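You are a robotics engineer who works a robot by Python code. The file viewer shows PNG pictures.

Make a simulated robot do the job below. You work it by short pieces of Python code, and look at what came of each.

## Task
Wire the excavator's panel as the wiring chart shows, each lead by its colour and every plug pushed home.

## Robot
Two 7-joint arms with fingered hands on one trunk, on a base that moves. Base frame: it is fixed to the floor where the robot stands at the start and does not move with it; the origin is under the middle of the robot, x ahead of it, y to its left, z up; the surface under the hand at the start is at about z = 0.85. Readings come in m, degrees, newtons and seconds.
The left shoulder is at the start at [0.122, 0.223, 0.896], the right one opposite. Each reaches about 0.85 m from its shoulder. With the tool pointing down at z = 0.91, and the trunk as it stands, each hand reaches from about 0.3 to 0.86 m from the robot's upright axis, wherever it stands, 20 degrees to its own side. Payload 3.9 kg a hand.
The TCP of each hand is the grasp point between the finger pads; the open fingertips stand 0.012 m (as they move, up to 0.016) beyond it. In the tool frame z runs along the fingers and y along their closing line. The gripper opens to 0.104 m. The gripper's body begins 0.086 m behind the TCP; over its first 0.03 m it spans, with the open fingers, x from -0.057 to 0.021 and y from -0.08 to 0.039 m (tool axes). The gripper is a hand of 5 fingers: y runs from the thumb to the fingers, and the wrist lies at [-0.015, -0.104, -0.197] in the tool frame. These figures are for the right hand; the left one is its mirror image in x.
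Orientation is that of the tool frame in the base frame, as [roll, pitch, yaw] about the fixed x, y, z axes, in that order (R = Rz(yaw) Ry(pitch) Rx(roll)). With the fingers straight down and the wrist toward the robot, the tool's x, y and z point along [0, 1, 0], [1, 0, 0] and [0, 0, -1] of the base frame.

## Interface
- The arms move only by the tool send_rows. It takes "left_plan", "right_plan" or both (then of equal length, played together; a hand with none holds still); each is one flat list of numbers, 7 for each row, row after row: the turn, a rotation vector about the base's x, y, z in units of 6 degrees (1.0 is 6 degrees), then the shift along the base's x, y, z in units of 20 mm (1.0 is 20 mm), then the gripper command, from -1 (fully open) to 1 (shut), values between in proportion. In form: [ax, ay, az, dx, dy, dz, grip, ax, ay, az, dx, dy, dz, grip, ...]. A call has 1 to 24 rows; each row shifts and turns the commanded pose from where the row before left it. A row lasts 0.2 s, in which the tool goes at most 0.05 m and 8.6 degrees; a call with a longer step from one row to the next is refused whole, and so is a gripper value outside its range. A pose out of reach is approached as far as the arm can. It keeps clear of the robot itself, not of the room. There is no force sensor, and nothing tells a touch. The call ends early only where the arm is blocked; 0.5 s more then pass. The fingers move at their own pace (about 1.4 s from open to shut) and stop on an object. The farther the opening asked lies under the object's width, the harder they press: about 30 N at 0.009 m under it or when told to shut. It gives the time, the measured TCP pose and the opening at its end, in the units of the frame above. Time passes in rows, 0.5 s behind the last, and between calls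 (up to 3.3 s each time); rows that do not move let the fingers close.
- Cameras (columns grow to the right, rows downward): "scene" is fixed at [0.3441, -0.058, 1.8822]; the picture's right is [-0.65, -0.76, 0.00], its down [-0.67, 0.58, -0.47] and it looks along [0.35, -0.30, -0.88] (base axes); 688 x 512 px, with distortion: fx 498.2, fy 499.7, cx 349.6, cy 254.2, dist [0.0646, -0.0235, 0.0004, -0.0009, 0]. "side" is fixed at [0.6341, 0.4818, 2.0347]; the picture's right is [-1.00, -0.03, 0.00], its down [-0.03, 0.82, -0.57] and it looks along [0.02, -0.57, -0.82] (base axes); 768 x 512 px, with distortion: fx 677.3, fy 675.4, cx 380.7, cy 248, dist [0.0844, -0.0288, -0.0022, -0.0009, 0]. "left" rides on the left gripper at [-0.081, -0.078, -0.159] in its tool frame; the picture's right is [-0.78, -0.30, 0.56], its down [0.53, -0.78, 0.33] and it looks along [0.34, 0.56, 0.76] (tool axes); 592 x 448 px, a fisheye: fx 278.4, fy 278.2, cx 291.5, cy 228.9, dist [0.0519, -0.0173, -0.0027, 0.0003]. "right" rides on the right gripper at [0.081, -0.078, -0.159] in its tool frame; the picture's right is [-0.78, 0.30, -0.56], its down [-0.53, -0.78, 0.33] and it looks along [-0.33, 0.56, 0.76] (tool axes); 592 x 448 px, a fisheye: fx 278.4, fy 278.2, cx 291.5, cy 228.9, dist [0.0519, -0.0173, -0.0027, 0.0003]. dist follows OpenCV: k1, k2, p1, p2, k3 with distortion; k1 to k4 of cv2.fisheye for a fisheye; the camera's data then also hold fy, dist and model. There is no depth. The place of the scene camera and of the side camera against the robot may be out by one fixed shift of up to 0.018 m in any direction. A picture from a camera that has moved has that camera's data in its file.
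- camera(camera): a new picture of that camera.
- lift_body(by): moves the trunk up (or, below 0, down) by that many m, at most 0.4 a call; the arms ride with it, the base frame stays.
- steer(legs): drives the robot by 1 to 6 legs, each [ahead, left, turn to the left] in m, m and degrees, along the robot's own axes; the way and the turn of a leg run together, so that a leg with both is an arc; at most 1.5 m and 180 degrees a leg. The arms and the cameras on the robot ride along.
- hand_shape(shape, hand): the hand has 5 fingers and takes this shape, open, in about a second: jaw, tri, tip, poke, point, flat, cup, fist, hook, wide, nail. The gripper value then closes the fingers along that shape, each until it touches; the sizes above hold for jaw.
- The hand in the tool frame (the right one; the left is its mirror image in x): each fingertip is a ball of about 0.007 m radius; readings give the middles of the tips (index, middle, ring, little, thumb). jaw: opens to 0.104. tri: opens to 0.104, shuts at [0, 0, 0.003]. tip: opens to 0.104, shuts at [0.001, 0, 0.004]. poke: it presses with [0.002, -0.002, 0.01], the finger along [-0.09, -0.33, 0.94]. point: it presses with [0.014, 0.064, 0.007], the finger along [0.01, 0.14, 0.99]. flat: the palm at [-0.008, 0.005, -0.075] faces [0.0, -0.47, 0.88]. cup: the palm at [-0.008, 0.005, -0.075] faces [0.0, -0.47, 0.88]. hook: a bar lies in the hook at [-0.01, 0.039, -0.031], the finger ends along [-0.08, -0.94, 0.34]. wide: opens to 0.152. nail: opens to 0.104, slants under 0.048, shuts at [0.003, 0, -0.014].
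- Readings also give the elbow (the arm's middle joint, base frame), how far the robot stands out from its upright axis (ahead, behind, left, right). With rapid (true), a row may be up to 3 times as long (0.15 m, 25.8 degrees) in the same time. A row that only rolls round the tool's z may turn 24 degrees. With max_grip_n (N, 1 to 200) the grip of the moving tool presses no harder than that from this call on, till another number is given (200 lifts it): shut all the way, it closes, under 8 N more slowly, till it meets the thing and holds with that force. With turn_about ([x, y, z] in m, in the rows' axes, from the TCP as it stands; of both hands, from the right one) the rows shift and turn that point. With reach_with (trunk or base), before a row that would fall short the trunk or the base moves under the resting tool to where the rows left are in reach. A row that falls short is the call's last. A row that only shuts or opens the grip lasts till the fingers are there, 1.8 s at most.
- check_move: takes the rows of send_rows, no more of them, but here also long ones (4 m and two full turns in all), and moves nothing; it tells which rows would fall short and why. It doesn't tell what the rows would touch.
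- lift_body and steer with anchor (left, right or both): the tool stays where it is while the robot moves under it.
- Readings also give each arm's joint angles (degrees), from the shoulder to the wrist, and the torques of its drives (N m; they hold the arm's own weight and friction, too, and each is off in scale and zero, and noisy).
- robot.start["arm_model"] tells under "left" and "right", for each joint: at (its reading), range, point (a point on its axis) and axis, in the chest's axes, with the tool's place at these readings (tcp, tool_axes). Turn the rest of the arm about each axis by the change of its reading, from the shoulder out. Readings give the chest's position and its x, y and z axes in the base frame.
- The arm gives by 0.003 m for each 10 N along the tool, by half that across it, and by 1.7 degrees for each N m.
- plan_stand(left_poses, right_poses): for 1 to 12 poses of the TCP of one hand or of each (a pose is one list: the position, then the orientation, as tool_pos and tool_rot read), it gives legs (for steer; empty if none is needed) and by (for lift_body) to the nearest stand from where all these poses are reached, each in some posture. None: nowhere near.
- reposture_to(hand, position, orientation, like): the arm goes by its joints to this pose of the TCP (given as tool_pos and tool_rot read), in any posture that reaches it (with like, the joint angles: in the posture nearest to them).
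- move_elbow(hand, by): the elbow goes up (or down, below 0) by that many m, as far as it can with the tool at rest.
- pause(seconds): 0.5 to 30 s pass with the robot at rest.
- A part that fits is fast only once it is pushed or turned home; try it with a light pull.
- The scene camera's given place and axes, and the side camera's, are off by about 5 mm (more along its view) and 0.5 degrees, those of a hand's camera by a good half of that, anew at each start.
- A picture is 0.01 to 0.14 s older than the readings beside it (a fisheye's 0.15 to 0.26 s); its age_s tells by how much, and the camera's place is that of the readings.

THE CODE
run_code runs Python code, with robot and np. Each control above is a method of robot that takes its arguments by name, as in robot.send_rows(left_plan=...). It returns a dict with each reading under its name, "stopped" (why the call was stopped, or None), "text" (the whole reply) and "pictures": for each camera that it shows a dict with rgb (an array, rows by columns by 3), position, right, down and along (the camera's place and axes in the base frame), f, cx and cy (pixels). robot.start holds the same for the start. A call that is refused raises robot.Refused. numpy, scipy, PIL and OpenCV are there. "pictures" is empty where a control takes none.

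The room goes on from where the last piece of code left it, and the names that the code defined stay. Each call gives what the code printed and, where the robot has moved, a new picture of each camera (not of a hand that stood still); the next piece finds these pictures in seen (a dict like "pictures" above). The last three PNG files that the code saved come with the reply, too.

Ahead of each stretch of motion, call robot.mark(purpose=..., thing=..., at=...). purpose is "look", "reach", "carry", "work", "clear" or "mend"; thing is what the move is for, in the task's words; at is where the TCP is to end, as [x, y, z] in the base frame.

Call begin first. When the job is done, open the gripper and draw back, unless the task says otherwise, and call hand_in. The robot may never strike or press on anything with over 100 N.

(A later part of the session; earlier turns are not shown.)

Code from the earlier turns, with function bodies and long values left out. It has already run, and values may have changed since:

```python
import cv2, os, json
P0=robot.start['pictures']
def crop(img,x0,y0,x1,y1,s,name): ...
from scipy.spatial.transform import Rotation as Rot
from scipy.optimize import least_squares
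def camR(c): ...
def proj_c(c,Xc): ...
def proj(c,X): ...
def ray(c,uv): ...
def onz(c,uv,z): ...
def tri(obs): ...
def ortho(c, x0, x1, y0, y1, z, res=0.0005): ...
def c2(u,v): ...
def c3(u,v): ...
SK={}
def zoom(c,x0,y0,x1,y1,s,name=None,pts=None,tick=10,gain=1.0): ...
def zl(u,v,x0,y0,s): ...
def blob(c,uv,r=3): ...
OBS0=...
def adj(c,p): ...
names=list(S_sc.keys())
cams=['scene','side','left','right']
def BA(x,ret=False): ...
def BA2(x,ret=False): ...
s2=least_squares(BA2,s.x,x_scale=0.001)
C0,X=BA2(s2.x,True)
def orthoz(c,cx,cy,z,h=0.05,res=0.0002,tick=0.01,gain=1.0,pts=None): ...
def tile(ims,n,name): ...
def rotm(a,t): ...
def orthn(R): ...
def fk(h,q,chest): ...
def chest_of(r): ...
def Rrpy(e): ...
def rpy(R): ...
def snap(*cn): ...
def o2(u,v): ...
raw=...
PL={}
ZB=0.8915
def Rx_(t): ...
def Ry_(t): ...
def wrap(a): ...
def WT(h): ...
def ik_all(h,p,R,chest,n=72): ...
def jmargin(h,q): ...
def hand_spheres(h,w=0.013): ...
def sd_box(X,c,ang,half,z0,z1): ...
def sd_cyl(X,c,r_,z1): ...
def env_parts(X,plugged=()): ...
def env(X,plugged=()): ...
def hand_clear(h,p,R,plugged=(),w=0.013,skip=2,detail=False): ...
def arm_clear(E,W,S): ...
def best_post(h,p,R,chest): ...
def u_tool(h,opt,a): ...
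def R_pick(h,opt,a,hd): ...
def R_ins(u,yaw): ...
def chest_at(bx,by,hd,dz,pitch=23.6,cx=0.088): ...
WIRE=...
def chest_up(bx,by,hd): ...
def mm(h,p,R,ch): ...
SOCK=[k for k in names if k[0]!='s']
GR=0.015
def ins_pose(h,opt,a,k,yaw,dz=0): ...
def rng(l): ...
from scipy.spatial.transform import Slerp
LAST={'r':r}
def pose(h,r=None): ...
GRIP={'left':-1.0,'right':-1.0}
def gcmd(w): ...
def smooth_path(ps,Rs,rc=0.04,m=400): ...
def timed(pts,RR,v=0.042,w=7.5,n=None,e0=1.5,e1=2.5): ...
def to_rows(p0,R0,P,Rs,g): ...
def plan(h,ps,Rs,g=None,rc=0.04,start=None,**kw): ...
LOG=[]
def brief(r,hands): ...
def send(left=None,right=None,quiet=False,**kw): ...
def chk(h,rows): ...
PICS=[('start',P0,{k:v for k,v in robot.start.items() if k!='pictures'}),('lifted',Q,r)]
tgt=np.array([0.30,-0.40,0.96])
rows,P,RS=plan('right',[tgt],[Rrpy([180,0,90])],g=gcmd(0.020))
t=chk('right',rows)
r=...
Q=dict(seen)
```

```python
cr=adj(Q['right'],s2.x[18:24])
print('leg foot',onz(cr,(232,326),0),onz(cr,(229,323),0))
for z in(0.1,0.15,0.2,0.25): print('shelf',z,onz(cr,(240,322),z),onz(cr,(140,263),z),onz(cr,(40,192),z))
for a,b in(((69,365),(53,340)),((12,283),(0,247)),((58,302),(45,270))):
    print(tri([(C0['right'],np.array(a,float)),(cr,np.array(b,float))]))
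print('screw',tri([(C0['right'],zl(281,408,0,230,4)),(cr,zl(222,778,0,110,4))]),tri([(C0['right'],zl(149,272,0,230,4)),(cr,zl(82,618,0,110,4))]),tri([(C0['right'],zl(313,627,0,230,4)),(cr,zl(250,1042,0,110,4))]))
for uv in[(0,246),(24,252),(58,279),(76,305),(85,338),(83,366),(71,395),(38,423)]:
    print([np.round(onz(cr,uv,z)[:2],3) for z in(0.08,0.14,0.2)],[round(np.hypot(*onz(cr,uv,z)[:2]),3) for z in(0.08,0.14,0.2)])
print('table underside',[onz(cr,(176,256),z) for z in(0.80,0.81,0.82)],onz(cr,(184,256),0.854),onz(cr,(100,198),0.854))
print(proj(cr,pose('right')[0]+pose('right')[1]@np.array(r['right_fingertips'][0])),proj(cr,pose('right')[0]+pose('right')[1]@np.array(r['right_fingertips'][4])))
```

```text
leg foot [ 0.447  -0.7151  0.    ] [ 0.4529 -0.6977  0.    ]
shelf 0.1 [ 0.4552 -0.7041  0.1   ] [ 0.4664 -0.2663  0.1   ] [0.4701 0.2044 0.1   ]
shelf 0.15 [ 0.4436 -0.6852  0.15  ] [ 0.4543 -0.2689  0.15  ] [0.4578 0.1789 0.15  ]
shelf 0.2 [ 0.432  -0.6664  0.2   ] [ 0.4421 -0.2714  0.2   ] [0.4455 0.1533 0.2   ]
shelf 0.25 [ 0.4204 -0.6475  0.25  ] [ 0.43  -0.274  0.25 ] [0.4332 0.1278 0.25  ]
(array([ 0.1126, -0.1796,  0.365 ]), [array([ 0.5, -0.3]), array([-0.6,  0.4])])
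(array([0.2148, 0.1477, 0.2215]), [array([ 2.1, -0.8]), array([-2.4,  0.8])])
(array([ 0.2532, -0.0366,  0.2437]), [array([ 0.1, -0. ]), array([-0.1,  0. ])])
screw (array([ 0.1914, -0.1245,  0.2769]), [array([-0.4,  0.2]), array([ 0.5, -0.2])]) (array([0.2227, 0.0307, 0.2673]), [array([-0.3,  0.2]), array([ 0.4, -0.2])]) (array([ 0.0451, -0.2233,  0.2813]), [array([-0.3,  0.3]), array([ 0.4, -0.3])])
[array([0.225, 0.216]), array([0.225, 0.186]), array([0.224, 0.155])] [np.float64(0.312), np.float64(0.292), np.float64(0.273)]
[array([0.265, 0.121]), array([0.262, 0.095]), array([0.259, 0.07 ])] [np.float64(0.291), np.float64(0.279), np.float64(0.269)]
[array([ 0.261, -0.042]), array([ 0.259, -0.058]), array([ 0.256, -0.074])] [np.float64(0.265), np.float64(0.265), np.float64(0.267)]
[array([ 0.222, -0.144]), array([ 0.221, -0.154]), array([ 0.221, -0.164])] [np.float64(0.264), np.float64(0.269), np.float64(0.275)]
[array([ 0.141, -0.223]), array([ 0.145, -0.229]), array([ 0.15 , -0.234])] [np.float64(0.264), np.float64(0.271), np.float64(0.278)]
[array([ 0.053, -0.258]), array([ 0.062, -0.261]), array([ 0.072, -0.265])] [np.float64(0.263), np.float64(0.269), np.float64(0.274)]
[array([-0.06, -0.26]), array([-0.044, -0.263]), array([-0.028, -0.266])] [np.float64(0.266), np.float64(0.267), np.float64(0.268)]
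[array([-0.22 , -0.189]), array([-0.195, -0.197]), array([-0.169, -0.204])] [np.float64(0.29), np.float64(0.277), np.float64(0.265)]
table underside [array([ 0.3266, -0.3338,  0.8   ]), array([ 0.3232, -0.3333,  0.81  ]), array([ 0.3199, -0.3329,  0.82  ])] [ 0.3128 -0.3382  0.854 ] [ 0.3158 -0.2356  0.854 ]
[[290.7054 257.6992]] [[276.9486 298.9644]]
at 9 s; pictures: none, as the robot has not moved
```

```python
def ins_rng(h,opt,a,k,ch,plugged=(),thr=15):
    l=[]
    for yaw in range(-180,180,15):
        p,R=ins_pose(h,opt,a,k,yaw)
        l.append((yaw,hand_clear(h,p,R,plugged,w=0.018,skip=0)>0.001 and mm(h,p,R,ch)>thr))
    return rng(l)
for st in[(0.14,-0.1,-15),(0.14,-0.1,-25),(0.14,-0.12,-32),(0.14,-0.15,-35),(0.14,-0.2,-30),(0.14,-0.25,-15),(0.14,-0.27,0)]:
    ch=chest_up(*st);print(st)
    for col in raw:
        s_=''
        for h in('left','right'):
            for opt in 'A' if col not in('pink','black') else 'AB':
                m=[mm(h,PL[col,i][0],R_pick(h,opt,42,PL[col,i][1]),ch) for i in(0,1)]
                if max(m)>9: s_+='  %s%s %d/%d ins '%(h[0],opt,*m)+' '.join(k+':'+ins_rng(h,opt,42 if opt=='A' else 50,k,ch) for k in WIRE[col])
        print('%7s'%col,s_)
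```

```text
(0.14, -0.1, -15)
  white   lA 13/-1 ins R1:-150..-30 IC:-180..-45
   pink 
 orange   lA -1/12 ins R3:-150..-45 ID:-180..-60
  black   lA 12/12 ins OC:-150..-105 BOOM:-135..-75  lB 10/13 ins OC:-45..0 BOOM:-30..30  rB 36/35 ins OC:-135..30 BOOM:-120..0
 yellow   rA 28/30 ins R2:30..120 IA:0..150
  green   lA 19/21 ins OB:-150..-90 SLEW:  rA 13/16 ins OB:-45..135 SLEW:-15..75
    red   lA 16/12 ins BAT: PW:  rA 22/19 ins BAT:-45..75 PW:-60..105
 purple   rA 47/44 ins R4:15..120 IB:0..150
   blue   rA 43/47 ins OA:-45..150 DIP:-15..105
(0.14, -0.1, -25)
  white   lA 41/40 ins R1:-165..0 IC:-180..-30,165..165
   pink 
 orange   lA 20/25 ins R3:-165..-30 ID:-180..-45
  black   lA 10/11 ins OC:-165..-75 BOOM:-150..-60  lB 10/12 ins OC:-60..30 BOOM:-45..45  rB 33/38 ins OC:-135..15 BOOM:-90..-15
 yellow   lA 11/10 ins R2:-165..-15 IA:-180..-15,165..165  rA 32/33 ins R2:45..105 IA:15..150
  green   lA 19/20 ins OB:-165..-75 SLEW:  rA 12/13 ins OB:-30..120 SLEW:0..60
    red   lA 27/24 ins BAT: PW:-135..-120  rA 16/12 ins BAT:-45..75 PW:-45..105
 purple   rA 48/45 ins R4:30..105 IB:15..135
   blue   rA 49/49 ins OA:-15..135 DIP:0..90
(0.14, -0.12, -32)
  white   lA 48/46 ins R1:-180..15 IC:-180..-15,150..165
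   pink 
 orange   lA 29/27 ins R3:-165..0 ID:-180..-30,165..165
  black   lA 12/11 ins OC:-180..-60 BOOM:-165..-30  rB 25/29 ins OC:-120..15 BOOM:-75..-15
 yellow   lA 14/14 ins R2:-180..0 IA:-180..-30,150..165  rA 29/29 ins R2:75..90 IA:30..135
  green   lA 22/23 ins OB:-180..-45 SLEW:
    red   lA 37/36 ins BAT: PW:-165..-90  rA 11/4 ins BAT:-30..75 PW:-30..105
 purple   rA 47/43 ins R4:45..90 IB:30..135
   blue   rA 49/48 ins OA:0..120 DIP:15..90
(0.14, -0.15, -35)
  white   lA 47/46 ins R1:-180..15 IC:-180..-15,150..165
   pink 
 orange   lA 31/28 ins R3:-180..15 ID:-180..-15,150..165
  black   lA 14/11 ins OC:-180..-45,165..165 BOOM:-165..-15  rB 19/23 ins OC:-105..15 BOOM:-60..-15
 yellow   lA 15/15 ins R2:-180..15 IA:-180..-30,150..165  rA 23/23 ins R2: IA:45..120
  green   lA 24/23 ins OB:-180..-30,165..165 SLEW:-120..-90
    red   lA 37/39 ins BAT:-150..-105 PW:-165..-75  rA 11/3 ins BAT:-30..75 PW:-15..105
 purple   rA 44/42 ins R4:75..75 IB:45..120
   blue   rA 47/48 ins OA:15..120 DIP:30..75
(0.14, -0.2, -30)
  white   lA 32/33 ins R1:-180..15 IC:-180..-30,150..165
   pink 
 orange   lA 27/28 ins R3:-180..15 ID:-180..-15,150..165
  black   lA 17/15 ins OC:-180..-45,165..165 BOOM:-165..-15  rB 14/19 ins OC:-105..15 BOOM:-60..0
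 yellow   lA 15/13 ins R2:-180..15 IA:-180..-45,150..165  rA 17/18 ins R2: IA:60..135
  green   lA 19/18 ins OB:-180..-30,165..165 SLEW:-135..-90
    red   lA 36/38 ins BAT:-150..-90 PW:-180..-60  rA 20/16 ins BAT:-30..75 PW:-15..105
 purple   rA 42/39 ins R4:60..90 IB:45..135
   blue   rA 43/43 ins OA:15..135 DIP:30..90
(0.14, -0.25, -15)
  white 
   pink 
 orange   lA 16/23 ins R3:-165..0 ID:-180..-15,165..165
  black   lA 19/19 ins OC:-180..-45 BOOM:-150..-30  lB 14/14 ins OC:-75..45 BOOM:-45..75  rB 16/21 ins OC:-105..45 BOOM:-75..15
 yellow   lA 13/13 ins R2:-165..15 IA:-180..0,165..165  rA 15/17 ins R2:60..120 IA:45..150
  green   lA 19/17 ins OB:-180..-45 SLEW:
    red   lA 34/35 ins BAT:-135..-105 PW:-165..-75  rA 17/17 ins BAT:-60..75 PW:-45..105
 purple   rA 27/31 ins R4:45..120 IB:30..165
   blue   rA 31/33 ins OA:0..165 DIP:0..120
(0.14, -0.27, 0)
  white 
   pink 
 orange 
  black   lA 25/21 ins OC:-165..-60 BOOM:-135..-45  lB 14/17 ins OC:-60..45 BOOM:-30..60  rB 24/29 ins OC:-105..75 BOOM:-105..30
 yellow   lA 12/13 ins R2:-135..-15 IA:-180..-15  rA 16/17 ins R2:45..135 IA:-180..-180,30..165
  green   lA 23/20 ins OB:-165..-60 SLEW:  rA 14/17 ins OB:-180..-180,-15..150 SLEW:-30..75
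    red   lA 29/26 ins BAT: PW:-135..-105
 purple   rA 18/21 ins R4:15..135 IB:-180..-180,15..165
   blue   rA 21/22 ins OA:-180..-180,-15..165 DIP:-15..135
at 9 s; pictures: none, as the robot has not moved
```

```python
robot.mark(purpose='reach',thing='the yellow lead (drive up to the table)',at=[0.255,-0.585,0.96])
r=robot.steer(legs=[[0.15,-0.072,-23]]);LAST['r']=r
brief(r,['left','right']);print(r['stands out'],r['chest axes'],r['text'][:200])
```

```text
t 10.8 stopped: None chest [0.1049, -0.092, 1.2564] base [0.1294, -0.1003, -22.7]
left [0.6126, -0.2257, 1.1557] [-179.9, -0.2, 67.4] open 0.1038 
   q [109.4, 30.6, -95.7, 106.1, 71.0, -80.5, 77.8] elbow [0.5442, 0.1345, 1.3496] 
   tips [-0.0058, 0.0579, 0.0025] [-0.0006, -0.059, 0.002] tau [15.4, 1.01, 6.55, -1.01, -0.67, 0.12, 0.09]
right [0.2556, -0.5856, 0.961] [179.7, -0.2, 67.5] open 0.0197 
   q [-36.6, 52.0, 34.8, 134.7, -129.0, 69.3, -161.1] elbow [-0.1399, -0.5176, 1.0936] 
   tips [-0.0001, 0.0169, 0.0038] [-0.0003, -0.0176, 0.0027] tau [1.69, 7.4, 3.59, 3.87, -0.37, -0.94, 0.02]
[0.567, 0.319, 0.434, 0.566] [[0.9236, -0.3834, -0.0033], [0.3834, 0.9236, 0.0019], [0.0023, -0.003, 1.0]] t: 10.8
left_tool_pos: [0.6126, -0.2257, 1.1557]
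left_tool_rot: [-179.9, -0.2, 67.4]
left_opening: 0.1038
left_shape: jaw
left_fingertips: [[-0.0058, 0.0579, 0.0025], [0.0113, 0.0592, 0.0041], [0.0282
at 11 s; pictures: scene, right, left, side
```

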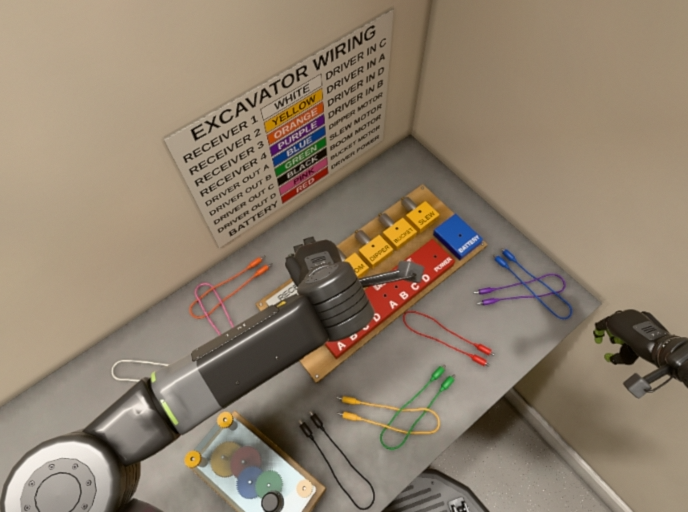

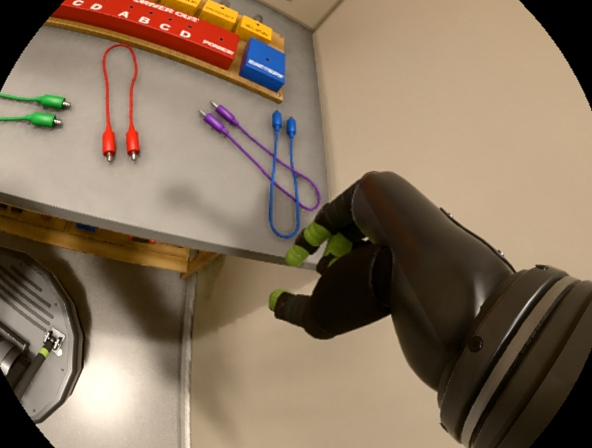

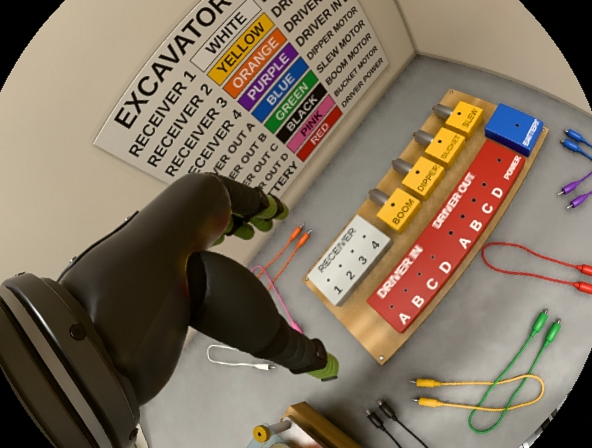

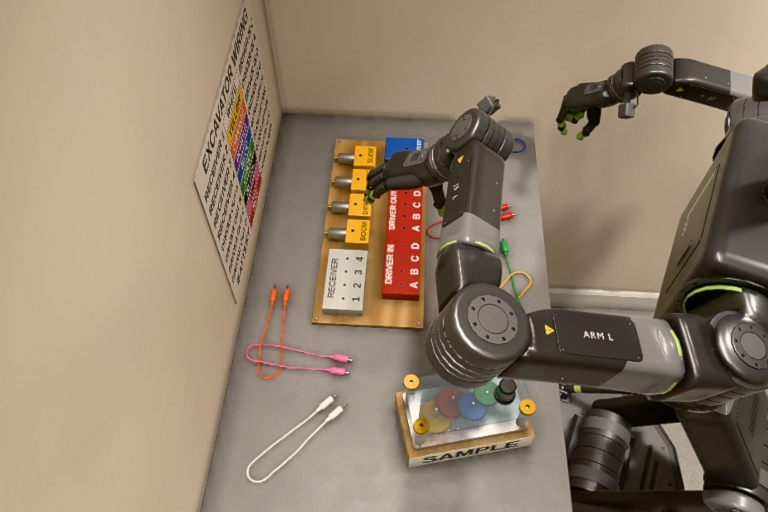

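```python
Q=dict(seen);PICS.append(('stand1',Q,r));CH=chest_of(r)
MP={cn:s2.x[6*i:6*i+6].copy() for i,cn in enumerate(cams)};SH=s2.x[24:27].copy()
def cal(cn,c):
    c=adj(c,MP[cn])
    if cn in('scene','side'): c['position']=c['position']+SH
    return c
def find_sock(c,k,search=0.004,show=False):
    X=SK[k];uv=proj(c,X)[0];H,W=c['rgb'].shape[:2]
    if not(6<uv[0]<W-6 and 6<uv[1]<H-6) or (X-c['position'])@c['along']<0.05: return None
    h=0.007;res=0.0004
    g=ortho(c,X[0]-h+1e-9,X[0]+h,X[1]-h+1e-9,X[1]+h,X[2],res).astype(float).max(2)
    n=g.shape[0];I,J=np.mgrid[0:n,0:g.shape[1]];dx=h-I*res;dy=h-J*res
    gs=cv2.GaussianBlur(g,(0,0),2);gs[np.hypot(dx,dy)>search]=999;i,j=np.unravel_index(np.argmin(gs),g.shape)
    m=np.hypot(dx-dx[i,j],dy-dy[i,j])<0.0062
    def f(p):
        a=(dx[m]*1000-p[0]);b=(dy[m]*1000-p[1]);return p[2]-p[3]*np.exp(-((a*p[4]+b*p[6])**2+(b*p[5])**2)/2)-g[m]
    s=least_squares(f,[dx[i,j]*1000,dy[i,j]*1000,np.median(g),np.median(g)-g.min(),.6,.6,0])
    p=s.x;rms=np.sqrt(np.mean(s.fun**2))
    ok=p[3]>0.22*p[2] and p[2]>60 and rms<0.11*p[3] and np.hypot(p[0],p[1])<search*1000 and min(abs(p[4]),abs(p[5]))>0.28
    if show: print(k,np.round(p,2),round(rms,1),ok)
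    return proj(c,X+[p[0]/1000,p[1]/1000,0])[0] if ok else None
VIEWS=[dict(cn=cn,c={k:v for k,v in P0[cn].items() if k!='rgb'},obs=OBS0[cn],stand=0) for cn in cams]
STAND=1
def add_view(cn,c,search=0.005,skip=(),stand=None,extra=None):
    cc=cal(cn,c);obs={}
    for k in SOCK:
        if k in skip: continue
        uv=find_sock(cc,k,search)
        if uv is not None: obs[k]=uv
    if extra: obs.update(extra)
    VIEWS.append(dict(cn=cn,c={k:v for k,v in c.items() if k!='rgb'},obs=obs,stand=STAND if stand is None else stand))
    print(cn,{k:tuple(np.round((onz(cc,uv,SK[k][2])-SK[k])[:2]*1000,1).tolist()) for k,uv in obs.items()})
add_view('right',PICS[2][1]['right'],stand=0)
add_view('right',Q['right']);add_view('left',Q['left'])
zoom(Q['left'],300,80,560,370,4,'c1.png',pts=list(VIEWS[-1]['obs'].values()))
zoom(Q['right'],40,0,330,170,5,'c2.png',pts=list(VIEWS[-2]['obs'].values()))
zoom(PICS[2][1]['right'],170,0,430,190,5,'c3.png',pts=list(VIEWS[-3]['obs'].values()))
```

```text
right {'R1': (2.8, 1.5), 'R2': (3.2, 1.2), 'R3': (2.7, 1.2), 'R4': (3.7, 1.1), 'IA': (2.0, 1.3), 'IB': (2.5, 1.5), 'IC': (2.2, 1.0), 'ID': (2.4, 1.3), 'OA': (2.5, 0.7), 'OB': (3.0, 0.4), 'OC': (2.9, 0.5), 'OD': (3.1, -0.2), 'PW': (2.8, -0.6), 'BOOM': (3.5, 0.5), 'DIP': (3.8, 0.2)}
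right {'OB': (0.0, -3.1), 'OC': (0.0, -2.7), 'OD': (0.1, -2.9), 'PW': (0.7, -2.7), 'BAT': (0.5, -2.6), 'BUC': (-0.3, -2.8), 'SLEW': (-0.1, -2.8)}
left {'R1': (0.1, -0.9), 'R2': (0.0, -0.9), 'R3': (-0.1, -0.9), 'R4': (-0.1, -0.8), 'IA': (0.1, -0.8), 'IB': (0.1, -0.7), 'IC': (-0.0, -0.7), 'ID': (0.0, -0.7), 'OA': (-0.0, -0.7), 'OB': (-0.1, -0.5), 'OC': (-0.2, -0.4), 'OD': (-0.2, -0.3), 'PW': (-0.1, -0.3), 'BAT': (-0.5, 0.2), 'BOOM': (-0.3, -0.8), 'DIP': (-0.5, -0.3), 'BUC': (-0.7, -0.1), 'SLEW': (-0.8, 0.1)}
at 11 s; pictures: c1.png, c2.png, c3.png
```

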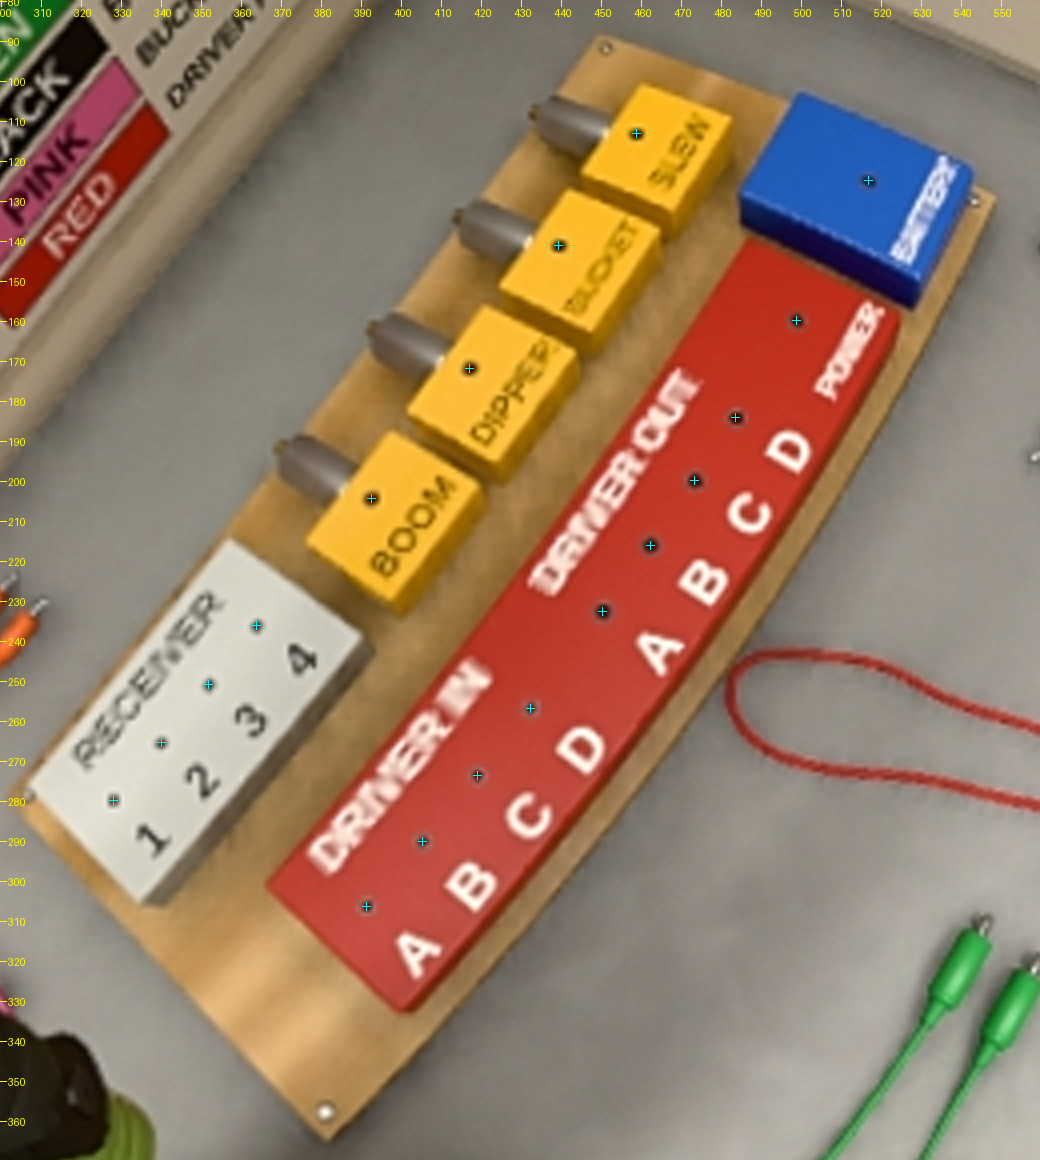

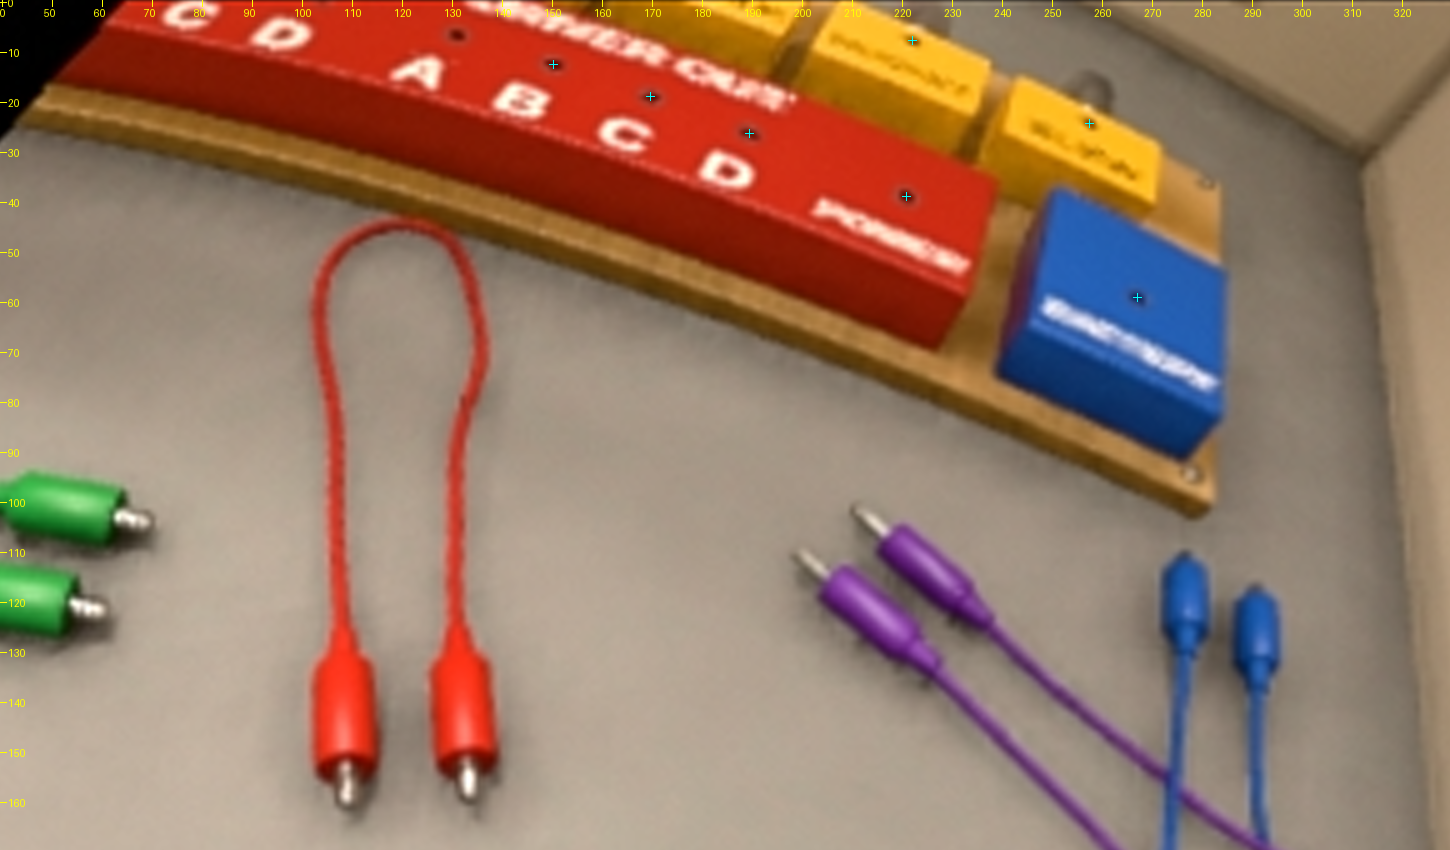

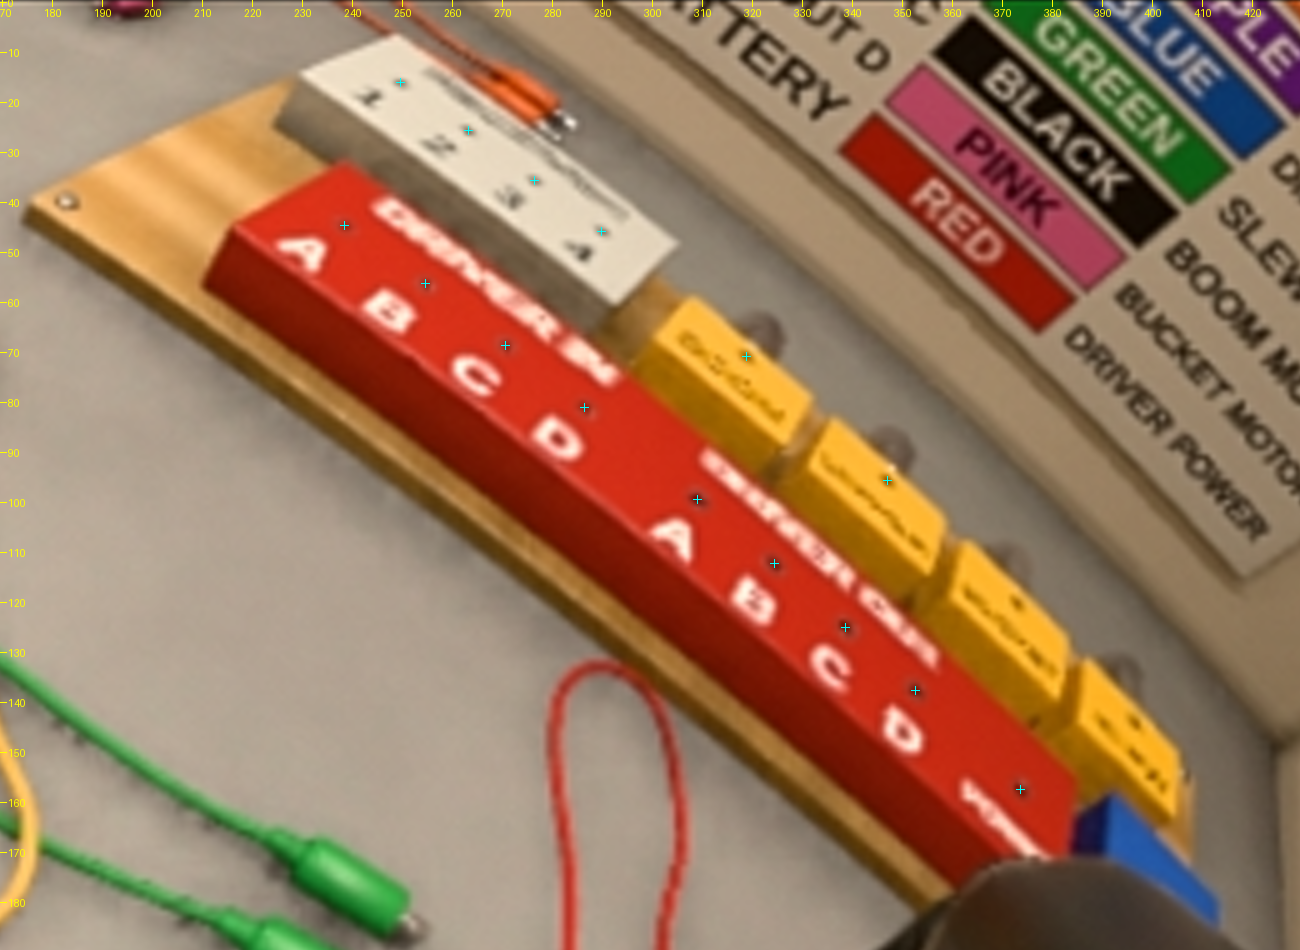

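```python
from scipy.sparse import lil_matrix
FEAT={k:SK[k].copy() for k in('s1','s2','s3')}
TIPOBS={'left':[],'right':[]}   # (point in tool frame, pixel, sigma)
MOUNT={}
for h in('left','right'):
    p,R=pose(h,robot.start);c=P0[h]
    MOUNT[h]=dict({k:c[k] for k in('f','fy','cx','cy','dist','model')},position=R.T@(c['position']-p),right=R.T@c['right'],down=R.T@c['down'],along=R.T@c['along'])
    print(h,MOUNT[h]['position'],camR(MOUNT[h]))
for nm,q,rr in PICS[1:]:
    for h in('left','right'):
        if h in q:
            p,R=pose(h,rr);c=q[h];print(nm,h,R.T@(c['position']-p),R.T@c['along'],R.T@c['right'])
def wadj(c,d):
    c=dict(c);R=Rot.from_rotvec(d[3:6]).as_matrix();c['position']=c['position']+d[:3]
    for k in('right','down','along'): c[k]=R@c[k]
    return c
def run_ba(sp=0.0004,sr=0.08,verbose=True):
    global SH,ZB
    fk_=list(FEAT);V=[v for v in VIEWS if len(v['obs'])];hv=[i for i,v in enumerate(V) if v['cn'] in('left','right')]
    n0=27;n1=n0+1+2*len(SOCK);n2=n1+3*len(fk_)
    def unpack(x):
        X={k:np.r_[x[n0+1+2*i:n0+3+2*i],x[n0]] for i,k in enumerate(SOCK)}
        X.update({k:x[n1+3*i:n1+3*i+3] for i,k in enumerate(fk_)});return X
    def f(x):
        X=unpack(x);r=[]
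        for i,v in enumerate(V):
            j=cams.index(v['cn']);c=adj(v['c'],x[6*j:6*j+6])
            if j<2: c['position']=c['position']+x[24:27]
            else:
                d=x[n2+6*hv.index(i):][:6];c=wadj(c,d);r.append(d/np.r_[[sp]*3,[np.radians(sr)]*3])
            r.append(((proj(c,[X[k] for k in v['obs']])-np.array(list(v['obs'].values())))/0.15).ravel())
        for j,cn in enumerate(cams):
            s=1 if j<2 else 0.55
            r.append(x[6*j:6*j+3]/(np.array([.004,.004,.007])*s));r.append(x[6*j+3:6*j+6]/(np.radians(.4)*s))
            if j>=2:
                for pt,uv,sg in TIPOBS[cn]: r.append((proj(adj(MOUNT[cn],x[6*j:6*j+6]),pt)[0]-uv)/sg)
        r.append(x[24:27]/0.009)
        r.append([(np.linalg.norm(X[a]-X[b])-d)/0.0004 for a,b,d in(('R1','R4',0.096),('IA','ID',0.096),('OA','OD',0.096),('BOOM','SLEW',0.216))])
        return np.concatenate(r)
    x0=np.r_[np.concatenate([MP[c] for c in cams]),SH,SK['IA'][2],np.concatenate([SK[k][:2] for k in SOCK]),np.concatenate([FEAT[k] for k in fk_]),np.zeros(6*len(hv))]
    s=least_squares(f,x0,x_scale=0.001,loss='soft_l1',f_scale=2,max_nfev=25)
    X=unpack(s.x);sd=np.sqrt(np.diag(np.linalg.inv(s.jac.T@s.jac)))
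    for j,cn in enumerate(cams): MP[cn]=s.x[6*j:6*j+6].copy()
    SH=s.x[24:27].copy();ZB=s.x[n0]
    for k in SOCK: SK[k]=X[k]
    for k in fk_: FEAT[k]=X[k].copy()
    print('cost %.1f dof %d'%(2*s.cost,len(s.fun)-len(x0)),'ZB %.4f +-%.4f'%(ZB,sd[n0]),'IA',SK['IA'],sd[n0+9:n0+11],'SLEW',SK['SLEW'])
    if verbose:
        U=np.array([1000,1000,1000,57.3,57.3,57.3])
        for j,cn in enumerate(cams): print(cn,np.round(MP[cn]*U,2),np.round(sd[6*j:6*j+6]*U,2))
        for n,i in enumerate(hv): print(V[i]['cn'],len(V[i]['obs']),np.round(s.x[n2+6*n:][:6]*U,2))
run_ba()
```

```text
left [-0.082  -0.0783 -0.1597] [[-0.7766 -0.2955  0.5564]
 [ 0.5337 -0.7778  0.3319]
 [ 0.3347  0.5548  0.7617]]
right [ 0.081  -0.0784 -0.1588] [[-0.7753  0.2953 -0.5584]
 [-0.5353 -0.7764  0.3327]
 [-0.3353  0.5568  0.76  ]]
lifted left [-0.0815 -0.0789 -0.1584] [0.3341 0.5543 0.7623] [-0.7768 -0.2961  0.5558]
lifted right [ 0.0802 -0.0783 -0.159 ] [-0.335   0.5557  0.761 ] [-0.7761  0.2954 -0.5572]
look left [-0.0816 -0.0789 -0.1584] [0.3342 0.555  0.7617] [-0.7766 -0.2958  0.5563]
look right [ 0.0815 -0.0781 -0.1598] [-0.335   0.556   0.7606] [-0.7754  0.2958 -0.5579]
stand1 left [-0.0805 -0.0797 -0.1594] [0.3341 0.5542 0.7624] [-0.7766 -0.2965  0.5558]
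stand1 right [ 0.0817 -0.0773 -0.1605] [-0.3376  0.5535  0.7612] [-0.774   0.297  -0.5592]
cost 57.9 dof 182 ZB 0.8918 +-0.0025 IA [ 0.6167 -0.2299  0.8918] [0.0018 0.0017] SLEW [ 0.7163 -0.5763  0.8918]
scene [-0.81  0.88  2.28  0.48  0.51  0.05] [3.25 3.19 4.61 0.17 0.17 0.12]
side [ 0.48 -0.94 -6.    0.05  0.02  0.03] [3.26 3.18 4.81 0.11 0.14 0.12]
left [ 0.29  0.43  2.57 -0.1   0.1   0.13] [1.72 1.53 2.28 0.12 0.11 0.11]
right [ 1.9   6.07 -3.81  0.07  0.17 -0.13] [1.65 1.55 2.23 0.1  0.1  0.1 ]
left 16 [ 0.02  0.07 -0.15  0.04  0.01 -0.02]
right 14 [-0.    0.01  0.29 -0.03 -0.05 -0.03]
right 15 [ 0.13 -0.42 -0.33 -0.01  0.06 -0.06]
right 7 [-0.1   0.35  0.05  0.07 -0.02  0.08]
left 18 [-0.04 -0.05  0.12 -0.05 -0.01  0.03]
at 11 s; pictures: none, as the robot has not moved
```

```python
for h,sg in(('right',1),('left',-1)):
    Rs_=[];ps_=[]
    for nm,q,rr in PICS:
        if h in q and not(nm=='look' and h=='left'):
            p,R=pose(h,rr);c=q[h];ps_.append(R.T@(c['position']-p));Rs_.append(camR(c)@R)
    print(np.mean(ps_,0),orthn(np.mean(Rs_,0)))
    Rm=orthn(np.mean(Rs_,0));MOUNT[h].update(position=np.array([0.081*sg,-0.0783,-0.1592]),right=Rm[0],down=Rm[1],along=Rm[2])
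ti=np.array(r['right_fingertips'][0]);tt=np.array(r['right_fingertips'][4])
print('nominal',proj(MOUNT['right'],[ti,tt]),'fit',proj(adj(MOUNT['right'],MP['right']),[ti,tt]))
L=np.array(r['left_fingertips'])
def circ(c,X,rad,col=(0,255,255),n=12):
    X=np.array(X);d=X-c['position'];d/=np.linalg.norm(d);a=np.cross(d,[0.3,0.5,0.8]);a/=np.linalg.norm(a);b=np.cross(d,a)
    return [tuple(p)+(col,) for p in proj(c,[X+rad*(a*np.cos(t)+b*np.sin(t)) for t in np.linspace(0,2*np.pi,n,endpoint=False)])]
mr=adj(MOUNT['right'],MP['right']);ml=adj(MOUNT['left'],MP['left'])
zoom(Q['right'],255,225,335,320,10,'c1.png',gain=1.6,pts=circ(MOUNT['right'],ti,.007)+circ(MOUNT['right'],tt,.007)+circ(mr,ti,.007,(255,0,0))+circ(mr,tt,.007,(255,0,0)))
a=zoom(Q['left'],220,180,300,250,8,gain=1.6,pts=sum([circ(MOUNT['left'],L[i],.007)+circ(ml,L[i],.007,(255,0,0)) for i in(0,1,2)],[]))
b=zoom(Q['left'],280,325,360,395,8,gain=1.6,pts=circ(MOUNT['left'],L[4],.007)+circ(ml,L[4],.007,(255,0,0)))
tile([a,b],2,'c2.png')
for nm,q,rr in PICS: print(nm,q['left']['position'],q['left']['along'],rr['left_tool_pos'],q['right']['position'],rr['right_tool_pos'])
```

```text
[ 0.0811 -0.078  -0.1595] [[-0.7752  0.2959 -0.5582]
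 [-0.5352 -0.7771  0.3313]
 [-0.3357  0.5555  0.7607]]
[-0.0813 -0.079  -0.1592] [[-0.7767 -0.296   0.556 ]
 [ 0.5339 -0.7778  0.3317]
 [ 0.3343  0.5544  0.7621]]
nominal [[291.5694 260.7134]
 [277.6029 302.8296]] fit [[289.9098 251.758 ]
 [276.0107 292.548 ]]
start [ 0.4134 -0.0109  1.3154] [ 0.5534  0.3347 -0.7627] [0.4914, 0.0711, 1.1556] [ 0.2851 -0.2699  1.2826] [0.3629, -0.3506, 1.1234]
lifted [ 0.4123 -0.0116  1.3147] [ 0.553   0.3354 -0.7627] [0.4909, 0.0702, 1.1563] [ 0.2836 -0.2712  1.2825] [0.3613, -0.3508, 1.1229]
look [ 0.4121 -0.0114  1.3151] [ 0.5537  0.3355 -0.7621] [0.4907, 0.0705, 1.1567] [ 0.2212 -0.3176  1.1211] [0.2999, -0.3988, 0.9614]
stand1 [ 0.5081 -0.27    1.315 ] [ 0.6398  0.0984 -0.7622] [0.6126, -0.2257, 1.1557] [ 0.2145 -0.4807  1.1214] [0.2556, -0.5856, 0.961]
at 11 s; pictures: c1.png, c2.png
```

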